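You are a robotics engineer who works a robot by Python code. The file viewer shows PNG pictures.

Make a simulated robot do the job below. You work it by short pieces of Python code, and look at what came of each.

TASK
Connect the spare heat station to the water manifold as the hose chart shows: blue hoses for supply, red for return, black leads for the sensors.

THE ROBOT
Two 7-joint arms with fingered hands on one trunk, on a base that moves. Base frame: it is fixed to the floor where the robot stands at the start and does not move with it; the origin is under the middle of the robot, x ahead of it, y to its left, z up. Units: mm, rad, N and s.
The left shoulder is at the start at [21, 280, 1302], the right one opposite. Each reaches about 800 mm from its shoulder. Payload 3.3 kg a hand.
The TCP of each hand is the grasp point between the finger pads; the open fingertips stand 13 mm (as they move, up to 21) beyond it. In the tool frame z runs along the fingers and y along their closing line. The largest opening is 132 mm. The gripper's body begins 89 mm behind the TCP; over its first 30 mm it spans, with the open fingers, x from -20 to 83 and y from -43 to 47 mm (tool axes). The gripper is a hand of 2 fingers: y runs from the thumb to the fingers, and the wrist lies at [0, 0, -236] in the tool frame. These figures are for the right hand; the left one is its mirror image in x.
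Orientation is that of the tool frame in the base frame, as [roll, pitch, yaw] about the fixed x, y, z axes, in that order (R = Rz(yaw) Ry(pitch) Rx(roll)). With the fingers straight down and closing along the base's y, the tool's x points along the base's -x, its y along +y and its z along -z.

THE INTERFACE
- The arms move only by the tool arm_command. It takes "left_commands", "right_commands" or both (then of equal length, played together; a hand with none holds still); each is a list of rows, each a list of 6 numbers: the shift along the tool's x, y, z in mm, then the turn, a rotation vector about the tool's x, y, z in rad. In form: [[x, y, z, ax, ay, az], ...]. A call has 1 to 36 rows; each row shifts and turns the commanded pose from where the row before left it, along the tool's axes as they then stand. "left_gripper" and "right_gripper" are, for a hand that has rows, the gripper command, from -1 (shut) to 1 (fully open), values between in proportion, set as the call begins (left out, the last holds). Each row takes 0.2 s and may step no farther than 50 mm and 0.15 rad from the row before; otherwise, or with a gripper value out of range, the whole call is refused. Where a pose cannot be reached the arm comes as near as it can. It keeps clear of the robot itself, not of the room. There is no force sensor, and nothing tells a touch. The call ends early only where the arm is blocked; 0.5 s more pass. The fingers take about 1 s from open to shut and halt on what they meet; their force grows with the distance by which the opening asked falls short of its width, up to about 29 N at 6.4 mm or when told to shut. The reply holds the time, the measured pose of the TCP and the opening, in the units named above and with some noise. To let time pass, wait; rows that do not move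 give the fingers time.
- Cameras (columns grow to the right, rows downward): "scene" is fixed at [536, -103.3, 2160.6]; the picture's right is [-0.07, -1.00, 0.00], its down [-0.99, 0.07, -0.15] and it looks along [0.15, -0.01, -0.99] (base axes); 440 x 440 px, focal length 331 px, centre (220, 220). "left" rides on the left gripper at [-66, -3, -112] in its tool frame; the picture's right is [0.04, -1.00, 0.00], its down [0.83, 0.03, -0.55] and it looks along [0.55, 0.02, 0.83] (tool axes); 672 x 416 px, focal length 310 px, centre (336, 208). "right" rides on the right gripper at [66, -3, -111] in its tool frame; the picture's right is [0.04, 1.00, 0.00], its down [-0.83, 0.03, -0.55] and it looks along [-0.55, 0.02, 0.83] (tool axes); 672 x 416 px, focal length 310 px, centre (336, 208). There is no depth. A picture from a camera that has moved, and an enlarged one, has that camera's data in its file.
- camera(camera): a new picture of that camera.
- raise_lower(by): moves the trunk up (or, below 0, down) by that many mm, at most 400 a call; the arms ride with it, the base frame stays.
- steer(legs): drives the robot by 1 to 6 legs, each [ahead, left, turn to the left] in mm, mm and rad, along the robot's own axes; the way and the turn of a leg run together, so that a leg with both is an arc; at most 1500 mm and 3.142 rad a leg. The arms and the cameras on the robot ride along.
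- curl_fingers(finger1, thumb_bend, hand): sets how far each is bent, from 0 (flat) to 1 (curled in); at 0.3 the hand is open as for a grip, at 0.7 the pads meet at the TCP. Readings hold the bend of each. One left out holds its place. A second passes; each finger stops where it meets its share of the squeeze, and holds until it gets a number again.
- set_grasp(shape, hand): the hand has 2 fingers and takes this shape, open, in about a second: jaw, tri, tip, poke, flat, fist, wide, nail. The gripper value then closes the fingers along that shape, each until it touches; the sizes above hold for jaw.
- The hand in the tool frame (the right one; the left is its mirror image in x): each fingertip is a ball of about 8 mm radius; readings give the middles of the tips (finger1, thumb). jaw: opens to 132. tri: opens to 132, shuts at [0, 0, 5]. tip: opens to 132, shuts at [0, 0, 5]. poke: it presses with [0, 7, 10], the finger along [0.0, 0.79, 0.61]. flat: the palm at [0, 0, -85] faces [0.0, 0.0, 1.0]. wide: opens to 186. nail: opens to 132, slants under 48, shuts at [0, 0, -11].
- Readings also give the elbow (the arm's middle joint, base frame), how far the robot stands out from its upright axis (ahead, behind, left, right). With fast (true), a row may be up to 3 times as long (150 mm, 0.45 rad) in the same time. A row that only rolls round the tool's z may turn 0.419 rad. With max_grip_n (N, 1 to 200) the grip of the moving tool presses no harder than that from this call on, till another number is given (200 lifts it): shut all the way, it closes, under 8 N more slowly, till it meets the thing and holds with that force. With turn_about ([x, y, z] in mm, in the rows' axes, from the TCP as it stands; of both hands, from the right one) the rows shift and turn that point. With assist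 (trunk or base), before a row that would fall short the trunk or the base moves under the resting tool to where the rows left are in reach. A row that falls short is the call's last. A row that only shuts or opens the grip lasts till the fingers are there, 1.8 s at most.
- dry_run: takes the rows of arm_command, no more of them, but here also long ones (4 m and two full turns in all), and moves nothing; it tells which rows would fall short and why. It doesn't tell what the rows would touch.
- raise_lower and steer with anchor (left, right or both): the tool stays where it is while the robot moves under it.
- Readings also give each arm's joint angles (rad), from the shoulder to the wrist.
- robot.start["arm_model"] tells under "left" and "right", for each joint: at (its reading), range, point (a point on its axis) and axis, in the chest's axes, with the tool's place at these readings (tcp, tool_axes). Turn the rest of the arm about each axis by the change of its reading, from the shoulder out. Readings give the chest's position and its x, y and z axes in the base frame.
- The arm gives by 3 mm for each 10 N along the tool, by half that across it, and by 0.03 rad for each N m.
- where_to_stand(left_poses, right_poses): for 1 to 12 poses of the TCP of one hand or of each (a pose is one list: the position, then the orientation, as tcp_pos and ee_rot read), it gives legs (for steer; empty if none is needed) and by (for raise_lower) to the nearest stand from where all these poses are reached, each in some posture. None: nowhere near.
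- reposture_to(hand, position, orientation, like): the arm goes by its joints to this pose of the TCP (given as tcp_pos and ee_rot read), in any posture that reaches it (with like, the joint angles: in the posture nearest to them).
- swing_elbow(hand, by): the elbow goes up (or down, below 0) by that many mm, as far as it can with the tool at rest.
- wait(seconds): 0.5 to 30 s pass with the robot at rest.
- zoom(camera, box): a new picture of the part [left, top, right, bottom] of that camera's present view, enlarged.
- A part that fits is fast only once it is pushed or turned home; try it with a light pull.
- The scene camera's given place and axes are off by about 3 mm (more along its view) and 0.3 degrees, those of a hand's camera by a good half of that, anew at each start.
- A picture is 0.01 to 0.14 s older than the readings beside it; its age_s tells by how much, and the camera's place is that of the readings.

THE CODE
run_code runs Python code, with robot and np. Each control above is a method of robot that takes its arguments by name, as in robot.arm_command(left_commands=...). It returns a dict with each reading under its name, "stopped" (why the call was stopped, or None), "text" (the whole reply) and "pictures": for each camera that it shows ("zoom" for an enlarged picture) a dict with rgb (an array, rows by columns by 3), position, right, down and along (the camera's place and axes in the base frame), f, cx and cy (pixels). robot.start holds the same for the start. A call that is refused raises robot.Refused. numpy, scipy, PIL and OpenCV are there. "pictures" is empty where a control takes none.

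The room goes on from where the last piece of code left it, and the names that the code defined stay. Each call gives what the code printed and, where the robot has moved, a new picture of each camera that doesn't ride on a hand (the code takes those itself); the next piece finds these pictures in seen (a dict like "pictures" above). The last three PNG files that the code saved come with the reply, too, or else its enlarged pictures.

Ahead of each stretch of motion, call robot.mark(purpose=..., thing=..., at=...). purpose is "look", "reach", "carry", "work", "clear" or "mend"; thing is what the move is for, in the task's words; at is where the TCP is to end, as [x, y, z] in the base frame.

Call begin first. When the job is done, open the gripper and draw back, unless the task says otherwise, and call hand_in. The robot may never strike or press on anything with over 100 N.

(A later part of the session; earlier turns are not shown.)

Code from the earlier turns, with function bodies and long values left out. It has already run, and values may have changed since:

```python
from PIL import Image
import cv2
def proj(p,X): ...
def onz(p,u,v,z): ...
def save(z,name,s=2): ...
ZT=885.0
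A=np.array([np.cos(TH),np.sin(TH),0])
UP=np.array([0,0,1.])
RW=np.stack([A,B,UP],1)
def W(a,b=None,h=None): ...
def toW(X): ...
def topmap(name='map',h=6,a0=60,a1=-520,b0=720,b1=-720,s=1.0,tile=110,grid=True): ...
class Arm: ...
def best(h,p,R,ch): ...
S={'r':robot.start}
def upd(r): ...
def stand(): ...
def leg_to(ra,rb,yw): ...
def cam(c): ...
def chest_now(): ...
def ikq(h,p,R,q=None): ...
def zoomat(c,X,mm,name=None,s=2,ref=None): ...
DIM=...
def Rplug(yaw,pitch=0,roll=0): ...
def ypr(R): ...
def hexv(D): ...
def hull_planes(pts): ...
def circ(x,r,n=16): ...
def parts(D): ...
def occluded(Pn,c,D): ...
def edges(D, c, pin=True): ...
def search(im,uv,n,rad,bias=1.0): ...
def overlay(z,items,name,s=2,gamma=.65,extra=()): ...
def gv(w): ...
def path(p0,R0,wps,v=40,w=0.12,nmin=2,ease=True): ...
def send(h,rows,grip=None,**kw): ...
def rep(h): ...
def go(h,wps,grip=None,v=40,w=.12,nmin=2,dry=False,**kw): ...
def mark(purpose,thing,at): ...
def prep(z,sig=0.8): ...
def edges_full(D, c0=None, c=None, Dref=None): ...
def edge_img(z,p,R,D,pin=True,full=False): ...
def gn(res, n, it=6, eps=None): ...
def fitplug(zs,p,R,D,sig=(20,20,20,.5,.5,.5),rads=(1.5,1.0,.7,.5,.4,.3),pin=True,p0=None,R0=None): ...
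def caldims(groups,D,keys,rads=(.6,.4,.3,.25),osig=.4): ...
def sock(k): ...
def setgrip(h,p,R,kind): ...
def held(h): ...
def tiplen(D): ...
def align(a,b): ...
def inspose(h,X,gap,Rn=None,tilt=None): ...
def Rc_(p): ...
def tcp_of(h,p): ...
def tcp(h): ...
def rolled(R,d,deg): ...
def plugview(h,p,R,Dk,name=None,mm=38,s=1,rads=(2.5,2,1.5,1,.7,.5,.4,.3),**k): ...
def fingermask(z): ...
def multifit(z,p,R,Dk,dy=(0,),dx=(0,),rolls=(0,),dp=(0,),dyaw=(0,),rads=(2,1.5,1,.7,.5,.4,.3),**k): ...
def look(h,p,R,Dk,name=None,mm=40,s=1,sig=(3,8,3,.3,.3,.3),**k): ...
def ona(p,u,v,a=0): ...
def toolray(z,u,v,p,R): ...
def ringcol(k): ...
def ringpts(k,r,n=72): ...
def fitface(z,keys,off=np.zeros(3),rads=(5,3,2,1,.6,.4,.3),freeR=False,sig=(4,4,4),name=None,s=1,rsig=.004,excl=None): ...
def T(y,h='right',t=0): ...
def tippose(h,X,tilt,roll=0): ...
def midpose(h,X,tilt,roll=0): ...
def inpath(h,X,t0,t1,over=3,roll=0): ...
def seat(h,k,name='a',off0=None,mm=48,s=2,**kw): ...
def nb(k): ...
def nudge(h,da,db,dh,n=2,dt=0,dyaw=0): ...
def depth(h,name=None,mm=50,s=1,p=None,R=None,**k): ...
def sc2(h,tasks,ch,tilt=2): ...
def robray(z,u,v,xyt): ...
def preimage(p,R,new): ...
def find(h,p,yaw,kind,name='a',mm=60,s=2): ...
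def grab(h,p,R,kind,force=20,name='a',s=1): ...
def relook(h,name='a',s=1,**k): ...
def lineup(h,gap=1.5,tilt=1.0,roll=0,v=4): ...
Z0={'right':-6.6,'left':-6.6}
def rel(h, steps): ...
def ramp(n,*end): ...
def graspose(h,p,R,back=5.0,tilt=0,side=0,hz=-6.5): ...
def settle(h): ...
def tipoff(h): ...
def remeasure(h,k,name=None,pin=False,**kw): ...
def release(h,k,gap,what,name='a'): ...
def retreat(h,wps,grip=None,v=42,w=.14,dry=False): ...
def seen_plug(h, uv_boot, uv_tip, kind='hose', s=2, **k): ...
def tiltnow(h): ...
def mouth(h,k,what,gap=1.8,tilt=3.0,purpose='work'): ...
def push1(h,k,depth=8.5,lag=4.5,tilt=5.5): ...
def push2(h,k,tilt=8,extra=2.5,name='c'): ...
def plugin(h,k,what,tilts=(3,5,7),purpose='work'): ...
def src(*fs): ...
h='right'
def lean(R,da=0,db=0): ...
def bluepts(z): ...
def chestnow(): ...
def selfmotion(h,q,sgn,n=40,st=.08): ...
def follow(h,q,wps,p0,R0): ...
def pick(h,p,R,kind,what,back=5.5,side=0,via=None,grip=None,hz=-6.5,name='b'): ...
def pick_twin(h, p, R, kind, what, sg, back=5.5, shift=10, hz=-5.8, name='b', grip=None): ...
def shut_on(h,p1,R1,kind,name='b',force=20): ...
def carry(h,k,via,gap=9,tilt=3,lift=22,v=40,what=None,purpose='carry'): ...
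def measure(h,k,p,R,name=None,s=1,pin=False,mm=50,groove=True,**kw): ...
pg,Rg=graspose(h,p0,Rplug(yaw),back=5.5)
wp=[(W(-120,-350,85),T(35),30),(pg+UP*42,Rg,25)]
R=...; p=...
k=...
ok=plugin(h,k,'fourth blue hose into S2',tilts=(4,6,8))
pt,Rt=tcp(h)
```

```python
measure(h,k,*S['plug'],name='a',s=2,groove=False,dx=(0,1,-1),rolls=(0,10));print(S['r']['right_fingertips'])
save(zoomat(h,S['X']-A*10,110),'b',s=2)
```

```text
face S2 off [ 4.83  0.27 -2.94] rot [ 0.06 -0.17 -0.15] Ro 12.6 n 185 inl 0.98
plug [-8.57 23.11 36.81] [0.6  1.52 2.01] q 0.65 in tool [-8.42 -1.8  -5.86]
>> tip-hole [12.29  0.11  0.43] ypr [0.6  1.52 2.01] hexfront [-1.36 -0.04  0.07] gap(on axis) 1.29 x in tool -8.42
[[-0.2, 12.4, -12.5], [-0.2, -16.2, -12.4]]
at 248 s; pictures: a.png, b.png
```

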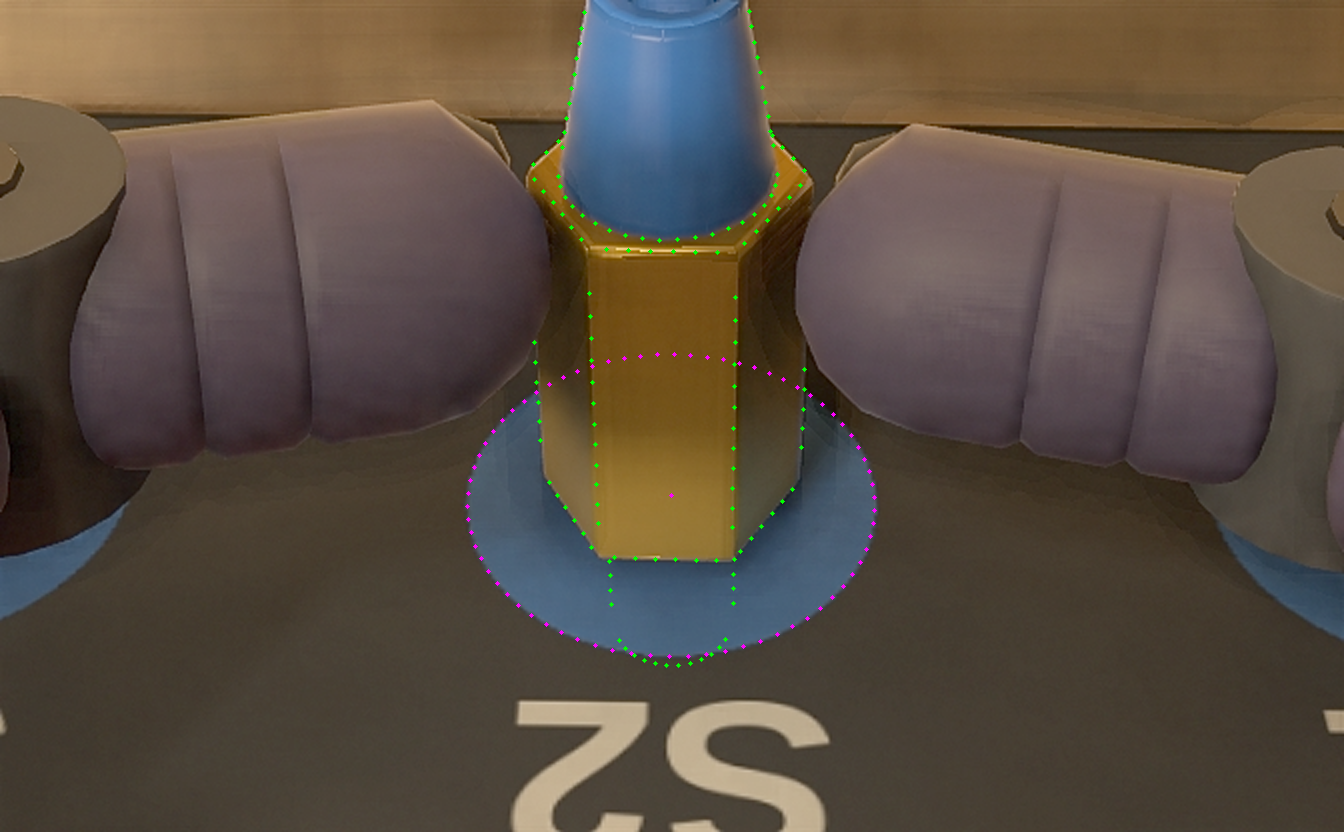

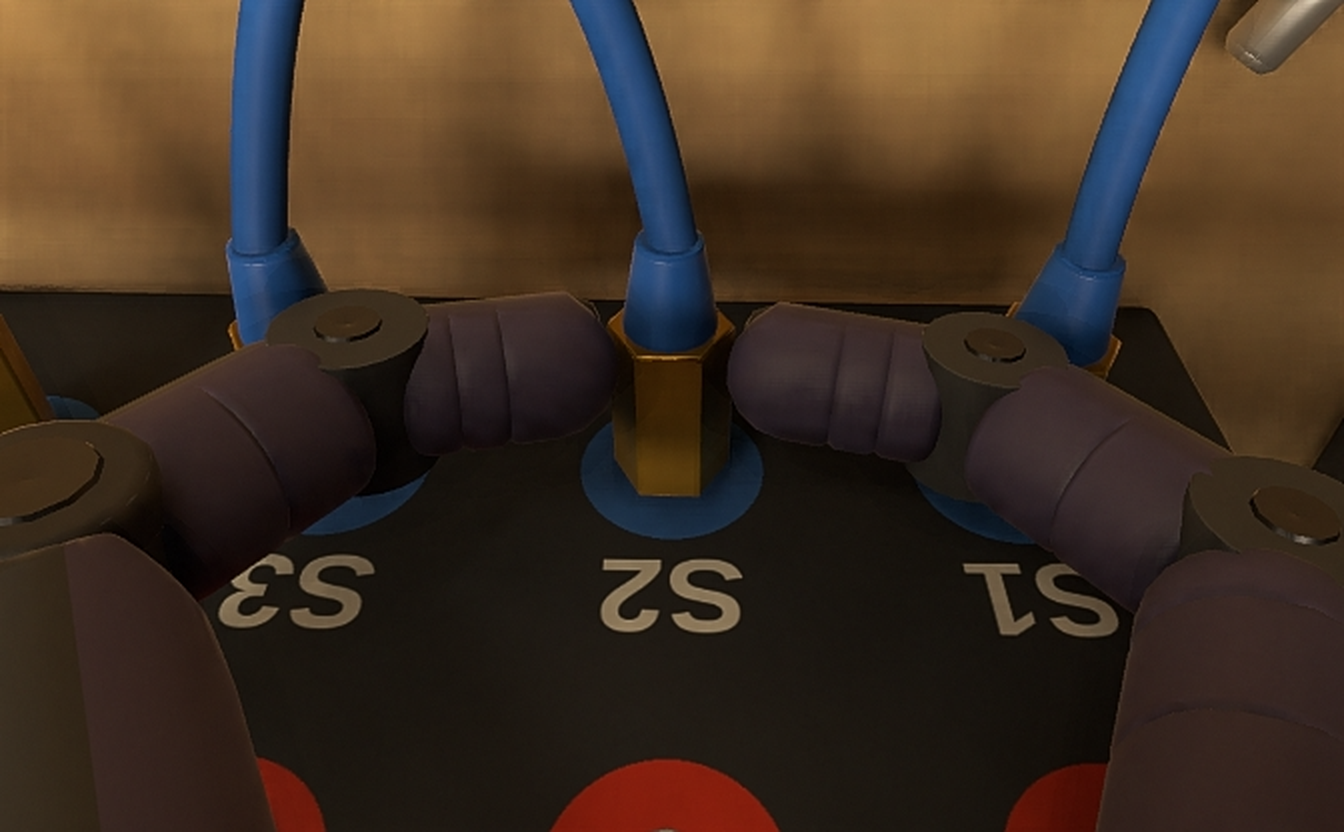

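```python
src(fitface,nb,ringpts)
ims=[]
for kk in ['coilIN','capIN','trIN']:
    z=zoomat('scene',sock(kk)-A*10,60);uv=proj(z,sock(kk)-A*10).astype(int);ims.append(cv2.resize(z['rgb'][max(uv[1]-55,0):uv[1]+55,uv[0]-40:uv[0]+40],None,fx=5,fy=5,interpolation=cv2.INTER_CUBIC))
Image.fromarray(np.hstack(ims)).save('a.png')
```

```text
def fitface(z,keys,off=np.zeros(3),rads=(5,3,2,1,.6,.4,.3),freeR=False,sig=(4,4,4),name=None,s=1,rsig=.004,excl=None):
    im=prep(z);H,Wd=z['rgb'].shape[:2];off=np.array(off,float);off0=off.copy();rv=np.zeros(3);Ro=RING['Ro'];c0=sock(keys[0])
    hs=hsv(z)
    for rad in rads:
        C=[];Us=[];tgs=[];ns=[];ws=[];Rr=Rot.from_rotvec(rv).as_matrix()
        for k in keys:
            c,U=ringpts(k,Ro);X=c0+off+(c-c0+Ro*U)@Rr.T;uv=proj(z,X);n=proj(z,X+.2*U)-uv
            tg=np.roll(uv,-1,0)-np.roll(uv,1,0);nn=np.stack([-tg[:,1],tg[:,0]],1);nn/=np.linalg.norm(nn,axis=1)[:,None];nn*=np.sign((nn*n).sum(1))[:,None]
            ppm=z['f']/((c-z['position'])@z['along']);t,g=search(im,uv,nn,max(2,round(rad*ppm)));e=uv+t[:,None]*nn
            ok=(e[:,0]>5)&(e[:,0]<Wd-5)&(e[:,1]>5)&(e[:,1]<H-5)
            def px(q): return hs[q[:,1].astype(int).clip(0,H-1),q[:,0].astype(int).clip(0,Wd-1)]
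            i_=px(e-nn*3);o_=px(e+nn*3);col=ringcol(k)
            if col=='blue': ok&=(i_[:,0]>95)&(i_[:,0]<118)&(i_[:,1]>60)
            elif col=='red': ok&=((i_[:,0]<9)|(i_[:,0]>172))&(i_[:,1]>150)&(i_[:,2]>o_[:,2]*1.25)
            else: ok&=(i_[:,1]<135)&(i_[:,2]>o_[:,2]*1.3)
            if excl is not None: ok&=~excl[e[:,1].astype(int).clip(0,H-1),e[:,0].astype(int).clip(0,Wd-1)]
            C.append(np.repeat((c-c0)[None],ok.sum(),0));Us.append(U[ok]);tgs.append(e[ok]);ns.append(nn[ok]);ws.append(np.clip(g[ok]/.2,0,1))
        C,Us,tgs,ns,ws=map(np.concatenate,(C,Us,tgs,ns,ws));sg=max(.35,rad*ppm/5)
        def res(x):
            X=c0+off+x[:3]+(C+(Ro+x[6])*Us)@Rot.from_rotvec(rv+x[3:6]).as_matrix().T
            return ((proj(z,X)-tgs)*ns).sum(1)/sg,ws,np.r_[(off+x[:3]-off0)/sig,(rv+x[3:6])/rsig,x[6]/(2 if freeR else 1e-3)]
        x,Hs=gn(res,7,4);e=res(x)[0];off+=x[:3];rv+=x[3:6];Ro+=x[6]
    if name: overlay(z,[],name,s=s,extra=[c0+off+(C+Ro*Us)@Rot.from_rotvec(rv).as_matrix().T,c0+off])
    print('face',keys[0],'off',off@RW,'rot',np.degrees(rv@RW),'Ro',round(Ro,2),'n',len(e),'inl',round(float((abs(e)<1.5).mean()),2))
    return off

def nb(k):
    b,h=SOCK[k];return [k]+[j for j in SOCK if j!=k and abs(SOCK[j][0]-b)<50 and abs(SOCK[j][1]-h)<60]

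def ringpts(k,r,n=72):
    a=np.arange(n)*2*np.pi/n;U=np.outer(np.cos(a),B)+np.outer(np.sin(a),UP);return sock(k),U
at 248 s; pictures: a.png
```

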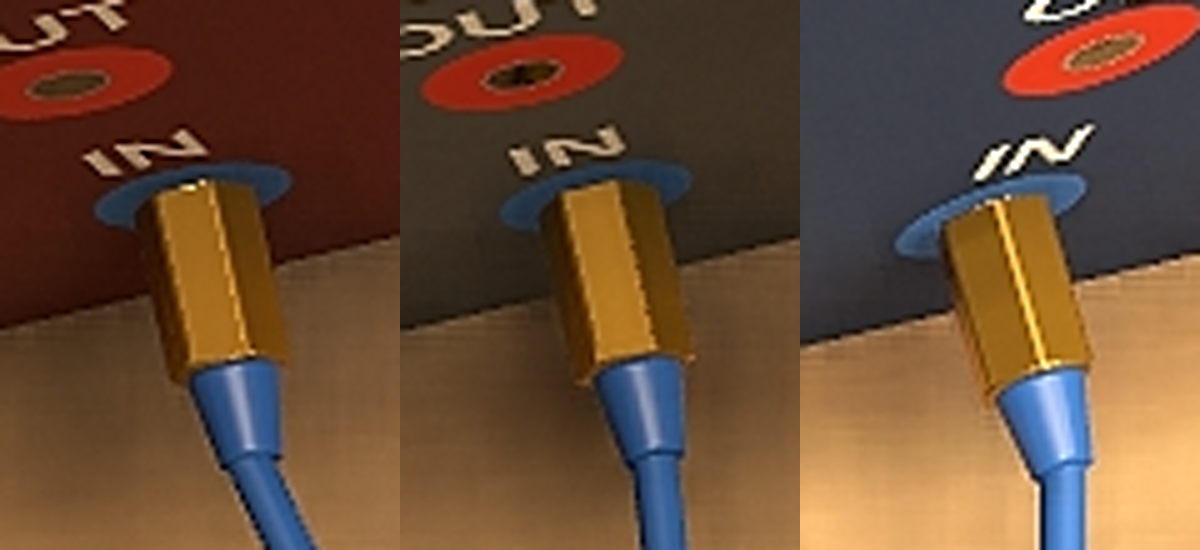

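```python
mark('mend','fourth blue hose at S2',S['X']-A*16)
Z0[h]=-8
send(h,rel(h,[(2.5,-1.0,-1.5,-.8,0),(3,-1.3,-2.2,-1.5,0),(3,-1.3,-2.2,-1.5,0),(3,-1.3,-2.2,-1.5,0)]),grip=0,max_grip_n=200)
measure(h,k,*S['plug'],name=None,groove=False,dx=(0,1,-1));rep(h)
send(h,rel(h,ramp(3,9,0,0.6,0,0)))
measure(h,k,*S['plug'],name='a',s=1.5,groove=False,dx=(0,1,-1));rep(h);print(tiltnow(h))
```

```text
face S2 off [ 3.96  0.29 -3.87] rot [ 0.05 -0.22 -0.13] Ro 12.6 n 167 inl 0.99
plug [-9.52 23.21 35.51] [0.33 2.67 1.49] q 0.7 in tool [-6.94 -0.9  -7.63]
>> tip-hole [12.19  0.07  0.58] ypr [0.33 2.67 1.49] hexfront [-1.45 -0.01 -0.06] gap(on axis) 1.51 x in tool -6.94
right tcpW [-15.48  24.32  27.12] w 9.5 q [ 1.09  0.76 -1.5   1.12 -1.1  -0.29  0.98] t 249.0
face S2 off [ 4.51  0.12 -2.93] rot [ 0.06 -0.26 -0.1 ] Ro 12.6 n 115 inl 0.97
plug [-8.98 23.03 36.38] [0.39 2.87 2.01] q 0.64 in tool [ 1.3  -1.42 -7.99]
>> tip-hole [12.18  0.09  0.59] ypr [0.39 2.87 2.01] hexfront [-1.46 -0.   -0.09] gap(on axis) 1.55 x in tool 1.3
right tcpW [-6.69 24.48 28.62] w 9.3 q [ 1.1   0.75 -1.5   1.06 -1.09 -0.27  0.94] t 250.1
7.038614947777195
at 250 s; pictures: scene, a.png
```

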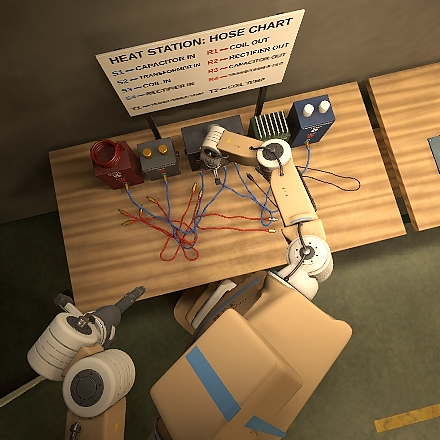

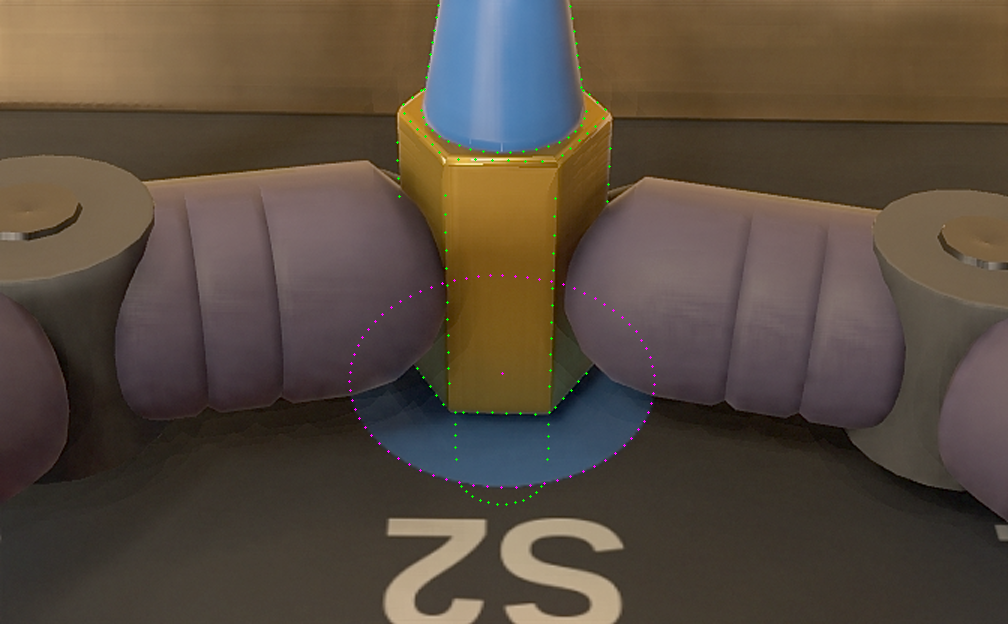

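```python
send(h,rel(h,[(-4,0,0.3,0,0),(-6.5,-.3,0.8,0,0),(-6.5,-.5,2.0,0,0),(-6.5,-.5,2.0,0,0),(-6.5,-.5,2.0,0,0)]),grip=0,max_grip_n=200)
measure(h,k,*S['plug'],name='a',s=1.5,groove=False,dx=(0,1,-1));rep(h);print(tiltnow(h),S['r']['right_fingertips'])
```

```text
face S2 off [ 5.11 -0.16 -3.47] rot [ 0.1  -0.26 -0.06] Ro 12.6 n 118 inl 0.97
plug [-8.39 22.62 36.08] [0.72 2.31 1.6 ] q 0.66 in tool [ 0.88 -1.01 -7.65]
>> tip-hole [12.17  0.1   0.58] ypr [0.72 2.31 1.6 ] hexfront [-1.47 -0.07  0.03] gap(on axis) 1.45 x in tool 0.88
right tcpW [-6.57 23.64 28.59] w 7.8 q [ 1.1   0.76 -1.49  1.1  -1.11 -0.29  0.96] t 251.6
7.024439907866559 [[-0.5, 11.0, -10.7], [0.3, -12.8, -11.3]]
at 252 s; pictures: scene, a.png
```

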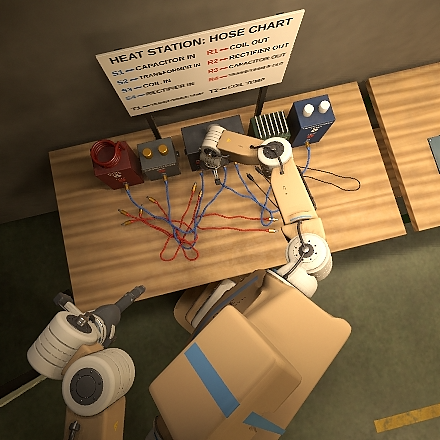

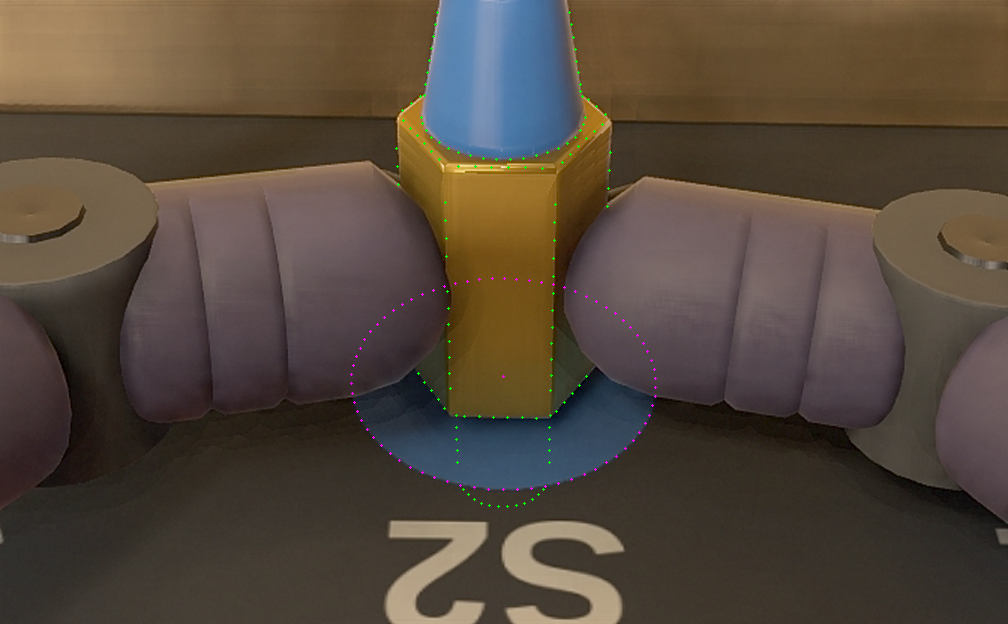

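```python
send(h,rel(h,[(3.5,0,-.5,0,0)]),grip=14)
p_,R_,X_=measure(h,k,*S['plug'],groove=False);pt,Rt=tcp(h);l=Rt.T@(p_-pt);rep(h)
d=Rt@(l-np.array([-5.0,-1.0,-6.2]))@RW;print(d)
send(h,rel(h,ramp(2,d[0],d[1],d[2],0,0)))
send(h,[[0]*6],grip=0,max_grip_n=200)
measure(h,k,*S['plug'],name='a',s=1.5,groove=False,dx=(0,1,-1));rep(h);print(tiltnow(h),S['r']['right_fingertips'])
```

```text
face S2 off [ 5.06 -0.17 -3.44] rot [ 0.09 -0.23 -0.03] Ro 12.6 n 120 inl 0.97
plug [-8.5  22.62 36.33] [0.71 1.74 1.87] q 0.65 in tool [ 1.   -0.87 -7.67]
>> tip-hole [12.13  0.11  0.56] ypr [0.71 1.74 1.87] hexfront [-1.52 -0.06  0.14] gap(on axis) 1.39 x in tool 1.0
right tcpW [-6.57 23.48 28.84] w 11.5 q [ 1.1   0.75 -1.5   1.08 -1.11 -0.28  0.95] t 252.3
[-6.13  0.27  0.74]
face S2 off [ 5.37  0.13 -2.64] rot [ 0.   -0.31 -0.1 ] Ro 12.6 n 150 inl 0.96
plug [-8.15 22.94 36.95] [0.59 2.21 1.51] q 0.68 in tool [-4.9  -1.08 -7.31]
>> tip-hole [12.17  0.08  0.58] ypr [0.59 2.21 1.51] hexfront [-1.48 -0.06  0.05] gap(on axis) 1.42 x in tool -4.9
right tcpW [-12.1   24.13  29.1 ] w 9.0 q [ 1.09  0.76 -1.49  1.12 -1.11 -0.3   0.98] t 253.8
6.960263906953314 [[0.4, 11.2, -11.4], [0.1, -13.7, -11.9]]
at 254 s; pictures: scene, a.png
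```

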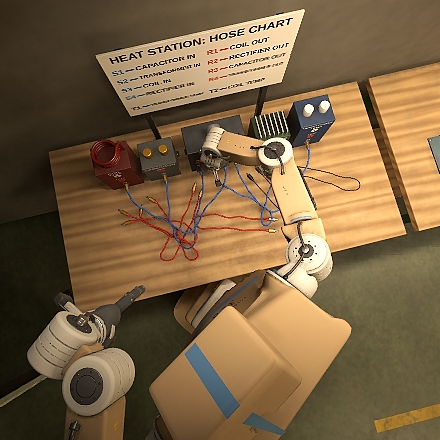

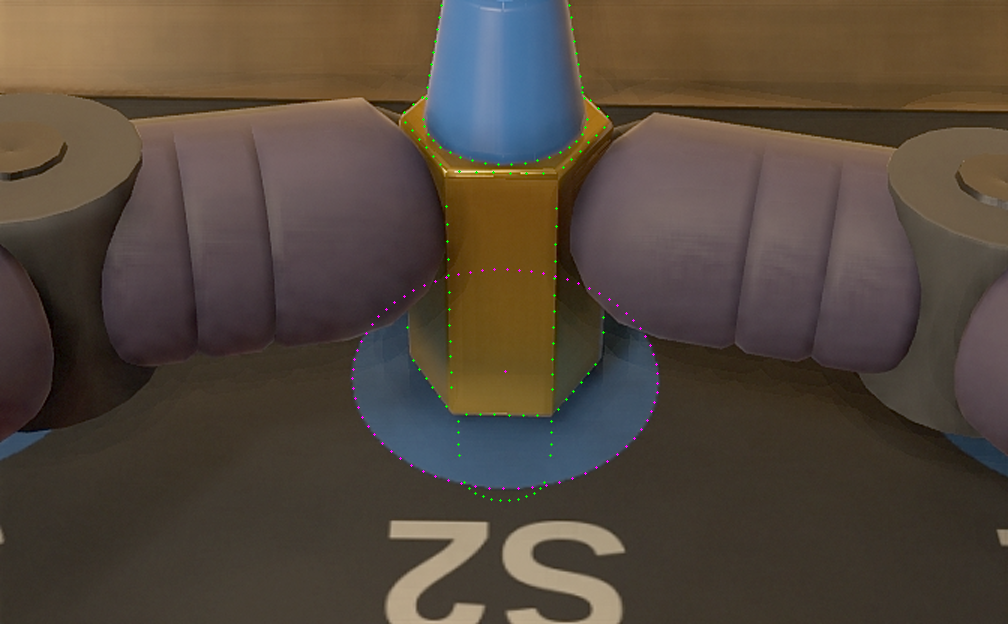

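```python
send(h,[[0]*6]*2,grip=0,max_grip_n=200);print(S['r']['right_grip_width'])
send(h,rel(h,ramp(4,7,0,0.8,0.5,0)),grip=0,max_grip_n=200)
measure(h,k,*S['plug'],name='a',s=1.5,groove=False,dx=(0,1,-1));rep(h);print(tiltnow(h),S['r']['right_fingertips'])
```

```text
8.9
face S2 off [ 3.37  0.46 -3.21] rot [ 0.13 -0.22 -0.09] Ro 12.6 n 124 inl 0.98
plug [-10.11  23.15  36.51] [0.96 1.71 2.02] q 0.67 in tool [ 0.17 -0.5  -7.22]
>> tip-hole [12.21  0.12  0.48] ypr [0.96 1.71 2.02] hexfront [-1.44 -0.11  0.07] gap(on axis) 1.37 x in tool 0.17
right tcpW [-9.03 23.65 29.36] w 8.7 q [ 1.1   0.76 -1.49  1.1  -1.11 -0.29  0.96] t 255.6
7.1487115714971825 [[0.2, 12.4, -11.0], [0.1, -13.2, -11.8]]
at 256 s; pictures: scene, a.png
```

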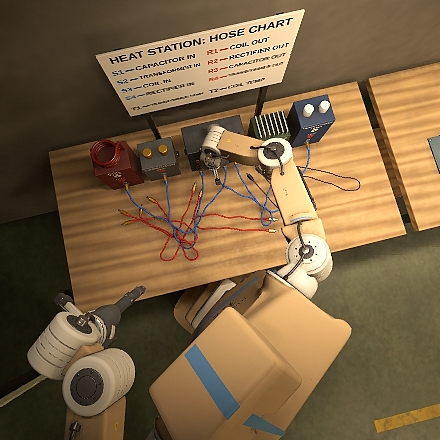

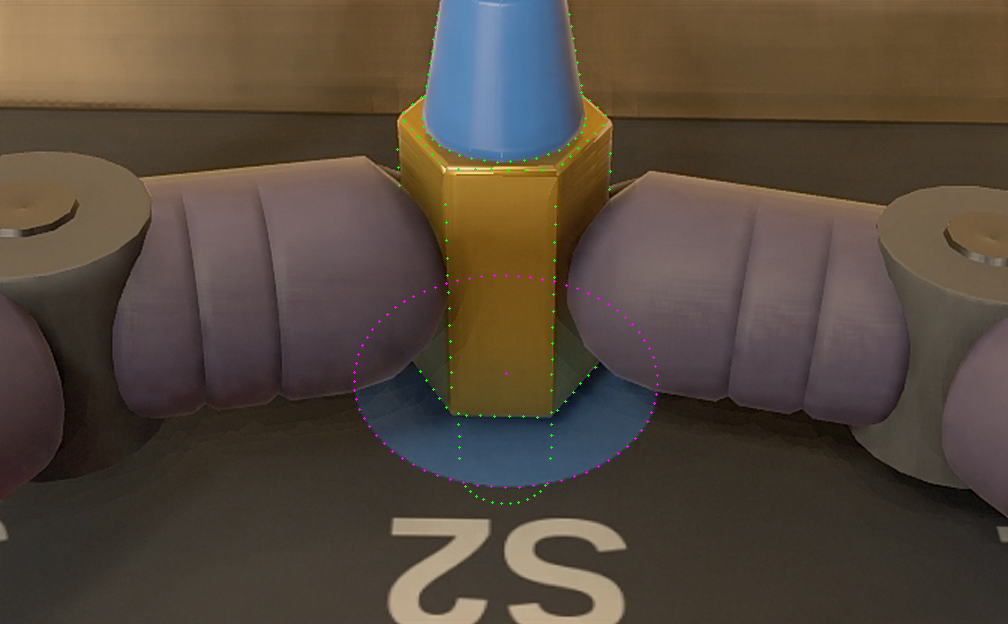

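```python
send(h,rel(h,[(-3.0,0,0,0,0)]),grip=14)
p_,R_,X_=measure(h,k,*S['plug'],groove=False);pt,Rt=tcp(h);l=Rt.T@(p_-pt);rep(h)
d=Rt@(l-np.array([-23.0,-1.0,-6.7]))@RW;print(d)
send(h,rel(h,[(d[0]*.4,d[1]*.4,0,0,0),(d[0]*.85,d[1],d[2]*.4,0,0),(d[0],d[1],d[2],0,0)]))
send(h,[[0]*6],grip=0,max_grip_n=200)
measure(h,k,*S['plug'],name='a',s=1.5,groove=False,dx=(0,1,-1));rep(h);print(tiltnow(h),S['r']['right_fingertips'])
```

```text
face S2 off [ 4.38 -0.09 -3.64] rot [-0.01 -0.22 -0.04] Ro 12.6 n 132 inl 0.98
plug [-9.19 22.57 36.28] [0.96 1.38 1.81] q 0.65 in tool [-0.85 -0.54 -6.83]
>> tip-hole [12.13  0.09  0.53] ypr [0.96 1.38 1.81] hexfront [-1.52 -0.14  0.2 ] gap(on axis) 1.32 x in tool -0.85
right tcpW [-9.16 23.12 29.39] w 11.6 q [ 1.09  0.76 -1.49  1.12 -1.11 -0.3   0.98] t 256.3
[-21.96   1.07  -2.66]
face S2 off [ 4.21 -0.07 -4.2 ] rot [-0.02 -0.18 -0.12] Ro 12.6 n 219 inl 0.98
plug [-8.87 22.6  35.45] [1.   1.27 2.03] q 0.66 in tool [-23.16   0.24  -6.68]
>> tip-hole [12.62  0.11  0.22] ypr [1.   1.27 2.03] hexfront [-1.03 -0.13 -0.08] gap(on axis) 1.13 x in tool -23.16
right tcpW [-31.    22.98  25.9 ] w 1.7 q [ 1.06  0.8  -1.48  1.24 -1.12 -0.35  1.05] t 258.7
7.248583271212294 [[0.5, 8.0, -10.7], [0.1, -10.0, -12.1]]
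at 259 s; pictures: scene, a.png
```

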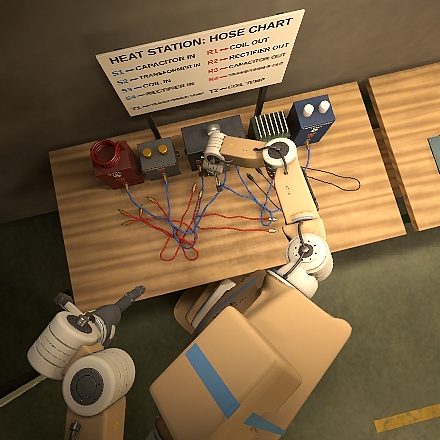

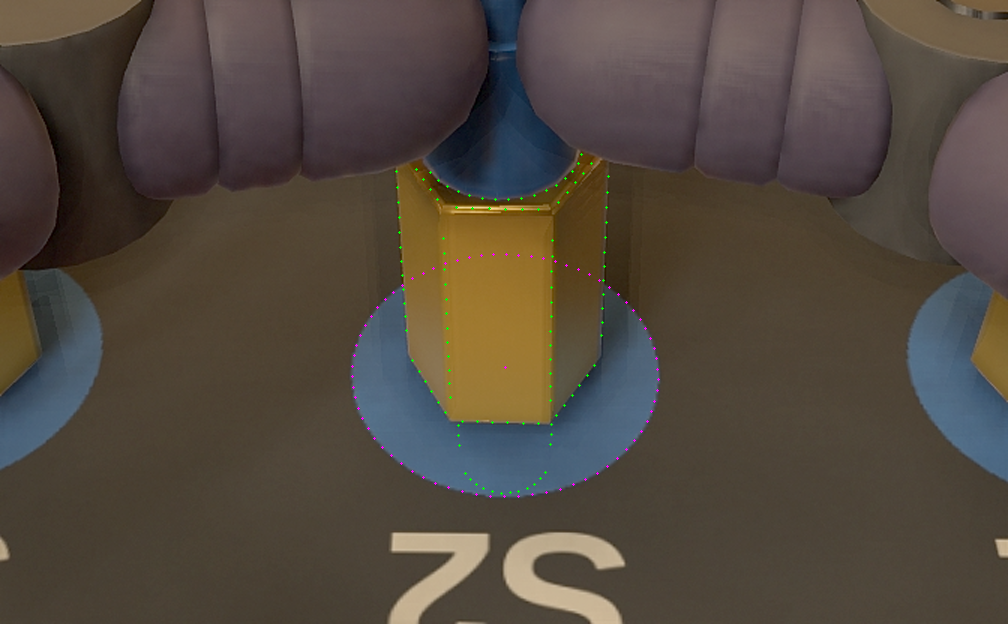

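```python
send(h,rel(h,ramp(4,11,0,0.3,0,0)))
measure(h,k,*S['plug'],name='a',s=1.5,groove=False,dx=(0,1,-1));rep(h);print(tiltnow(h),S['r']['right_fingertips'])
```

```text
face S2 off [ 4.28  1.32 -3.73] rot [-0.01 -0.17 -0.07] Ro 12.6 n 212 inl 0.99
plug [-8.03 24.5  35.86] [-0.43  1.54  2.96] q 0.65 in tool [-22.38  -0.2   -7.52]
>> tip-hole [13.38 -0.01  0.28] ypr [-0.43  1.54  2.96] hexfront [-0.27  0.09 -0.08] gap(on axis) 0.37 x in tool -22.38
right tcpW [-29.35  25.16  25.75] w 1.1 q [ 1.07  0.78 -1.48  1.18 -1.12 -0.33  1.02] t 259.9
6.78258439668629 [[0.5, 8.0, -10.7], [0.1, -10.0, -12.1]]
at 260 s; pictures: scene, a.png
```

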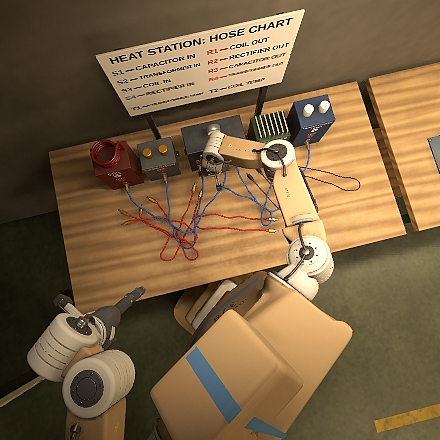

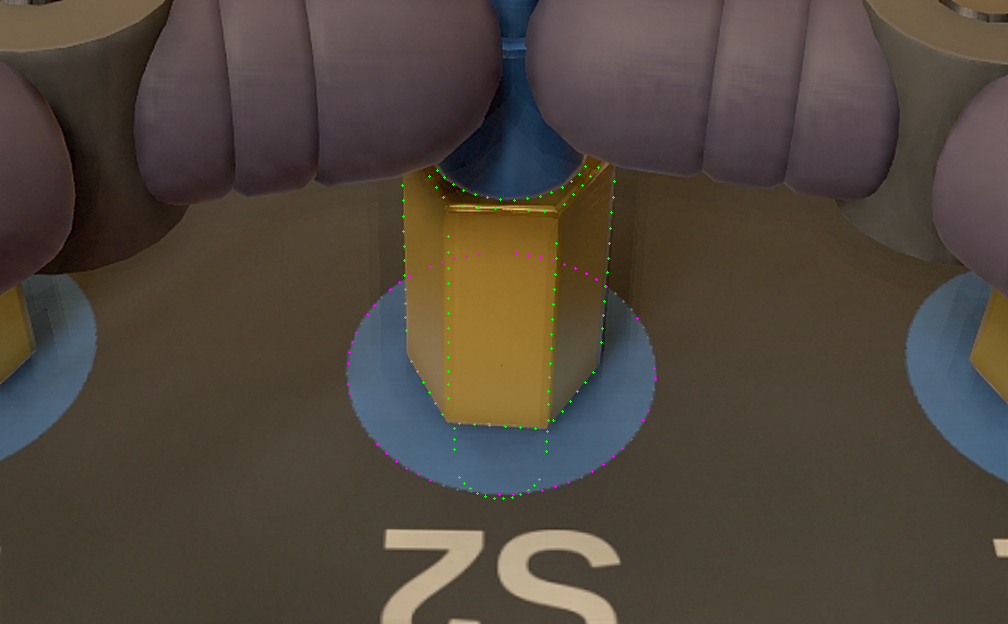

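```python
S['lag']=8.5
pt,Rt=tcp(h);mark('clear','fourth blue hose at S2',pt+[0,0,30]-A*14)
send(h,rel(h,ramp(2,-7,-.5,0,0,0)))
send(h,[[0]*6],grip=14,max_grip_n=20)
measure(h,k,*S['plug'],name='a',groove=False);rep(h)
```

```text
face S2 off [ 5.35  1.78 -3.94] rot [-0.   -0.22 -0.1 ] Ro 12.6 n 226 inl 0.97
plug [-7.06 24.82 36.04] [0.06 0.7  3.43] q 0.66 in tool [-19.92  -0.2   -7.28]
>> tip-hole [13.29  0.07  0.3 ] ypr [0.06 0.7  3.43] hexfront [-0.37  0.06  0.13] gap(on axis) 0.21 x in tool -19.92
right tcpW [-25.88  25.57  26.29] w 14.2 q [ 1.06  0.79 -1.47  1.22 -1.12 -0.35  1.04] t 262.0
at 262 s; pictures: scene, a.png
```

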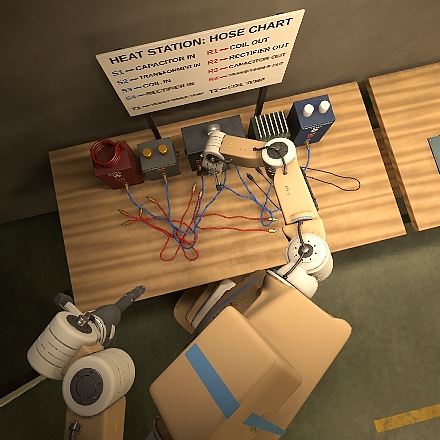

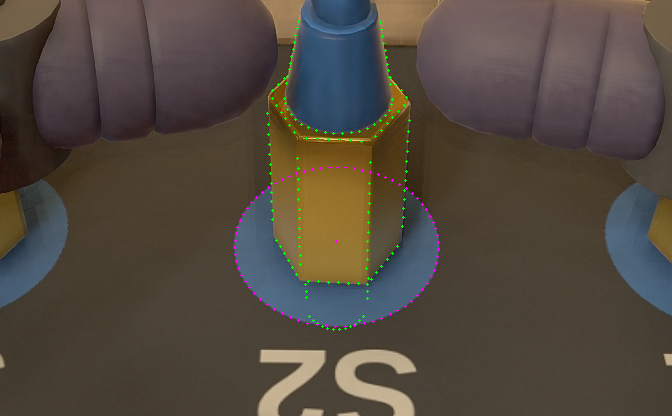

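```python
topmap('map',a0=20,a1=-380,b0=450,b1=-50,s=2.8,tile=74,grid=False)
```

```text
at 262 s; pictures: map.png
```

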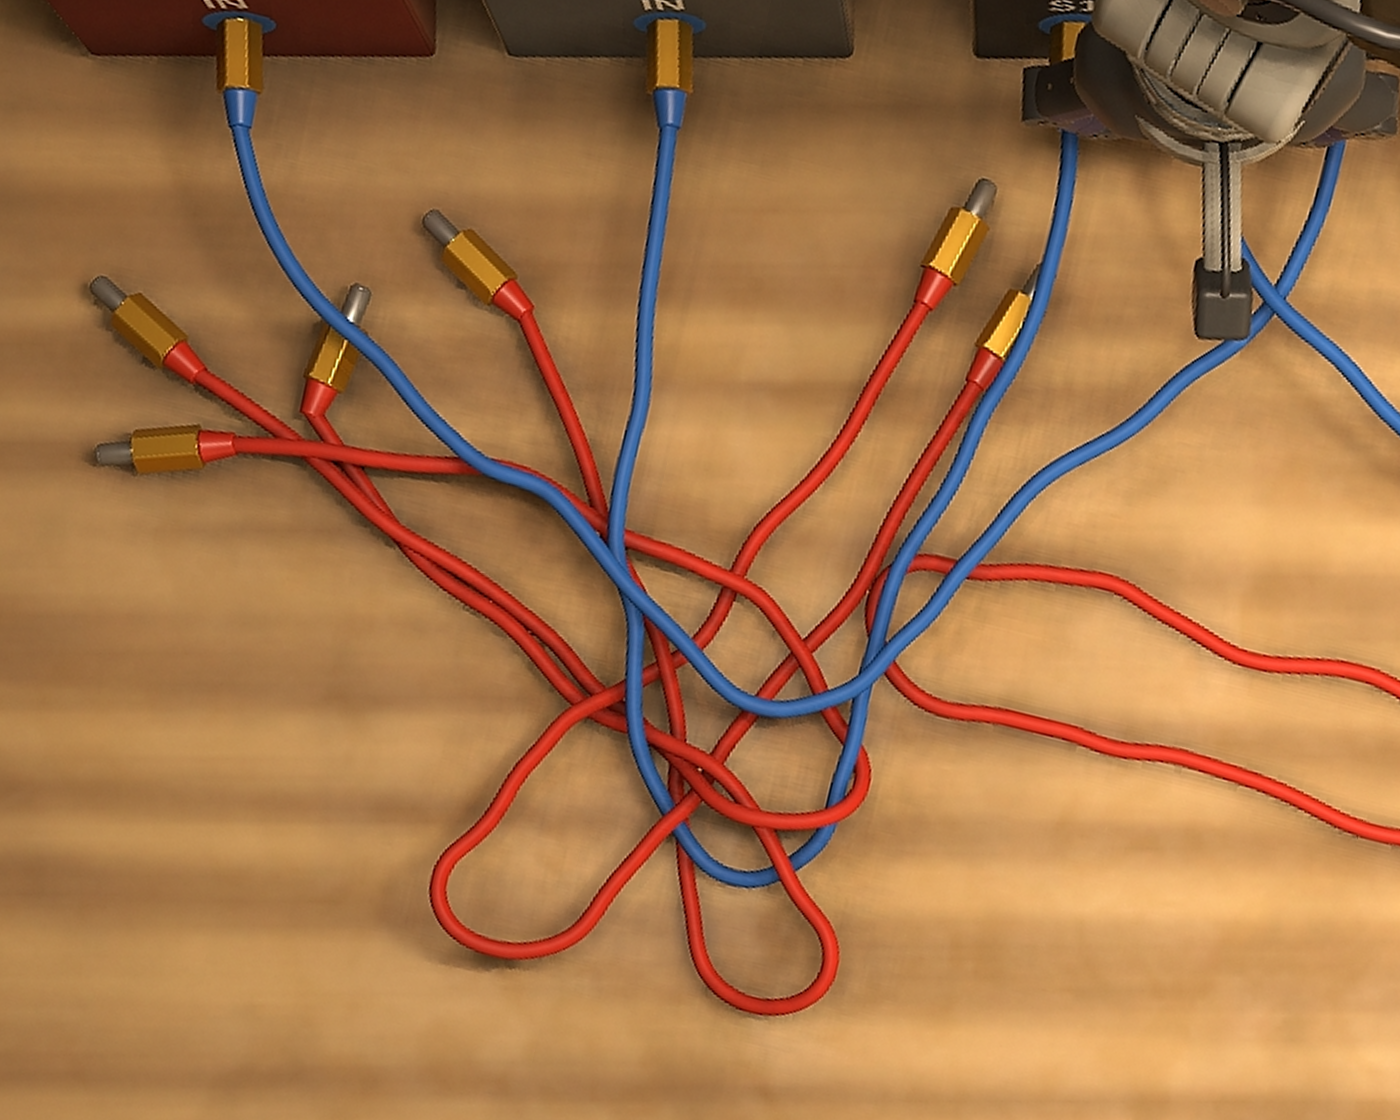

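```python
zz=zoomat('left',W(-283,-148,3),120,'a',s=1.5)
for nm,p0 in dict(D2=W(-301,-145,3.5),D1=W(-261,-154,3.5)).items():
    zz['mask']=np.zeros(zz['rgb'].shape[:2],bool)
    p,R,q=multifit(zz,p0,Rplug(-105),DIM['hose'],dy=(-4,0,4),dx=(-4,0,4),sig=(10,10,1.5,.3,.15,.3),rads=(4,3,2,1.5,1,.7));print(nm,toW(p),ypr(R),q);S[nm]=(p,R)
p,R=S['D2'];pg,Rg=graspose(h,p,R)
wp=[(W(-150,-20,105),T(-30),35),(W(-262,-100,85),T(-80),30),(pg+UP*48,Rg,25),(pg,Rg,25)]
r=retreat(h,wp,dry=True)
```

```text
Traceback (most recent call last):
  File "code143", line 4, in <module>
    p,R,q=multifit(zz,p0,Rplug(-105),DIM['hose'],dy=(-4,0,4),dx=(-4,0,4),sig=(10,10,1.5,.3,.15,.3),rads=(4,3,2,1.5,1,.7));print(nm,toW(p),ypr(R),q);S[nm]=(p,R)
          ~~~~~~~~^^^^^^^^^^^^^^^^^^^^^^^^^^^^^^^^^^^^^^^^^^^^^^^^^^^^^^^^^^^^^^^^^^^^^^^^^^^^^^^^^^^^^^^^^^^^^^^^^^^^^^^
  File "code31", line 11, in multifit
    return max(out,key=lambda o:o[2])
ValueError: max() iterable argument is empty
at 262 s; pictures: a.png
```

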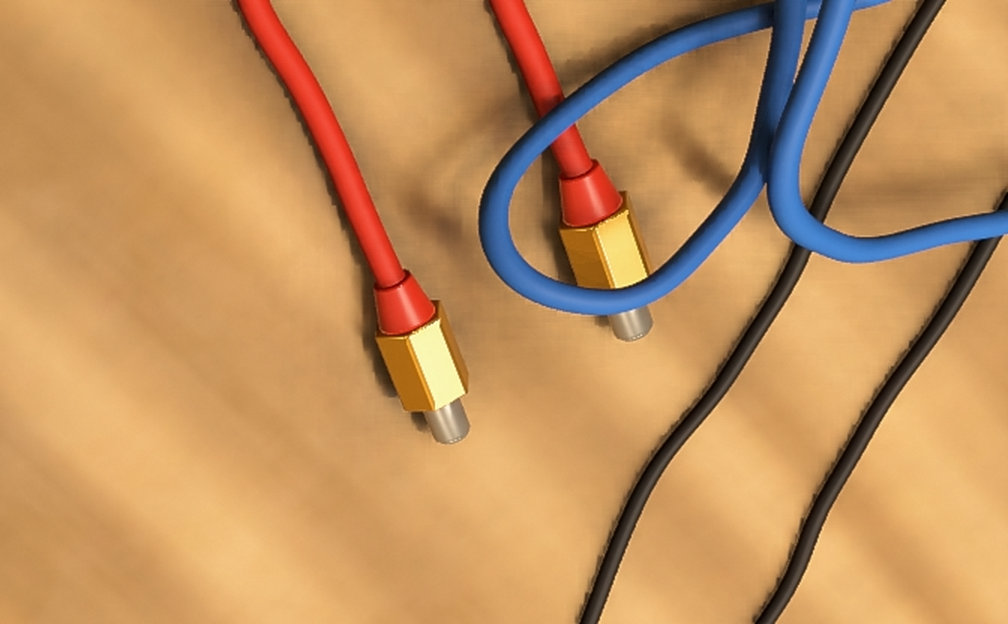

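```python
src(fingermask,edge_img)
def plug_px(z,ub,ut,s=1,kind='hose'):
    a=onz(z,ub[0]/s,ub[1]/s,ZT+3.5);b=onz(z,ut[0]/s,ut[1]/s,ZT+3.5);d=(b-a)@RW;Dk=DIM[kind];f=(Dk['L']/2+Dk['bl'])/(Dk['L']+Dk['bl']+Dk['pl'])
    p=a+(b-a)*f;y=float(np.degrees(np.arctan2(d[1],d[0])));print(toW(p),round(y,1),'len',np.linalg.norm(d).round(1));return p,Rplug(y)
S['D2']=plug_px(zz,(394,284),(452,432),1.5);S['D1']=plug_px(zz,(578,172),(633,330),1.5)
p,R=S['D2'];pg,Rg=graspose(h,p,R)
wp=[(W(-150,-20,105),T(-30),35),(W(-262,-100,85),T(-80),30),(pg+UP*48,Rg,25),(pg,Rg,25)]
r=retreat(h,wp,dry=True)
pt,Rt=tcp(h);print(follow(h,np.array(S['r']['right_joint angles']),wp,pt,Rt))
```

```text
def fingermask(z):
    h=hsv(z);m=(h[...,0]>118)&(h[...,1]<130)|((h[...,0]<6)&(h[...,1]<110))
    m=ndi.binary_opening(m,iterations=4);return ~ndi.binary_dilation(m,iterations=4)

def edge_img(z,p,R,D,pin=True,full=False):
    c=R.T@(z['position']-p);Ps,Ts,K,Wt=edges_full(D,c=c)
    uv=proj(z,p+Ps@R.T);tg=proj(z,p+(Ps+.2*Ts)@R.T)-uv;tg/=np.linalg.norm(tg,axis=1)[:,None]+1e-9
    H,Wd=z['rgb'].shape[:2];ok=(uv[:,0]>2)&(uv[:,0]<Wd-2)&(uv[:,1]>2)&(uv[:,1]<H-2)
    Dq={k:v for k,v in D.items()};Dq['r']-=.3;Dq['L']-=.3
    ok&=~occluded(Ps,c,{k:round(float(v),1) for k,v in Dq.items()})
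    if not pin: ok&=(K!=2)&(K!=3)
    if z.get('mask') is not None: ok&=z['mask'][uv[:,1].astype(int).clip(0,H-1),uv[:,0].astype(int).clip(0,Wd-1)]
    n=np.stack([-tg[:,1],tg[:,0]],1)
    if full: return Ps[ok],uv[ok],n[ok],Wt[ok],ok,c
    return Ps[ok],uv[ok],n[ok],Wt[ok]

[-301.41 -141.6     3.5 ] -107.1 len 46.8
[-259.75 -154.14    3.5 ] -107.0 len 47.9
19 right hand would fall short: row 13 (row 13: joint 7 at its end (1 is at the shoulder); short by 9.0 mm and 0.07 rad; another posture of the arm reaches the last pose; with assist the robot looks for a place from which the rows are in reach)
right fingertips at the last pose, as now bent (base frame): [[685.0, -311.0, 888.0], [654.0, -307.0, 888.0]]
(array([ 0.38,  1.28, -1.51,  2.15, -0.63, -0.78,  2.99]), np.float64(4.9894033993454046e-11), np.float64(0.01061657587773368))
at 262 s; pictures: scene
```

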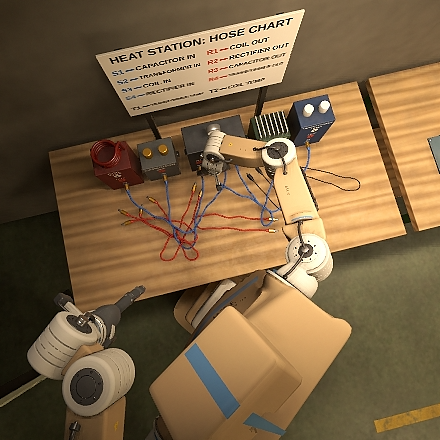

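```python
for y1,y2,y3 in [(-25,-65,-100),(-20,-55,-95)]:
    wp=[(W(-150,-40,105),T(y1),35),(W(-262,-125,85),T(y2),30),(pg+UP*62,T(y3),25),(pg+UP*44,Rg,12)]
    r=retreat(h,wp+[(pg+RW@[-10,3,0],Rg,15)],dry=True)
```

```text
22 right hand would fall short: row 16 (row 16: joint 7 at its end (1 is at the shoulder); short by 3.0 mm and 0.052 rad; another posture of the arm reaches the last pose; with assist the robot looks for a place from which the rows are in reach)
right fingertips at the last pose, as now bent (base frame): [[675.0, -309.0, 888.0], [644.0, -305.0, 888.0]]
22 right hand would fall short: row 17 (row 17: joint 7 at its end (1 is at the shoulder); short by 4.0 mm and 0.07 rad; another posture of the arm reaches the last pose; with assist the robot looks for a place from which the rows are in reach)
right fingertips at the last pose, as now bent (base frame): [[675.0, -309.0, 888.0], [644.0, -305.0, 888.0]]
at 262 s; pictures: scene
```

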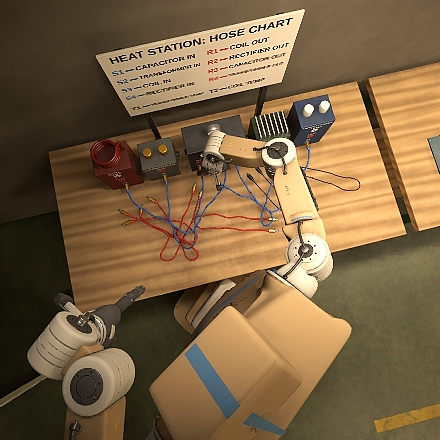

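```python
wp=[(W(-150,-40,105),T(-22),35),(W(-262,-125,85),T(-62),30),(pg+UP*52,T(-96),25)]
r=retreat(h,wp,dry=True)
if 'every row' in r['text']:
    mark('reach','first red hose, first plug',pg)
    retreat(h,wp,grip=None)
    send(h,[[0]*6],grip=26) if False else None
    save(cam('right'),'b',s=2)
    p,R,q=find(h,p,-107,'hose',name='a',s=1)
```

```text
17 every row is in reach
right fingertips at the last pose, as now bent (base frame): [[685.0, -308.0, 940.0], [654.0, -310.0, 940.0]]
rows 17 err [-0.28 -1.53 -1.61] [ 0.18 -0.14  0.06]
right tcpW [-299.75 -138.51   43.89] w 14.2 q [ 0.74  1.38 -1.79  2.36 -0.78 -0.79  3.  ] t 265.8
found [-299.29 -141.37    1.21] [-106.94    0.61   -2.2 ] q 0.61
at 266 s; pictures: scene, b.png, a.png
```

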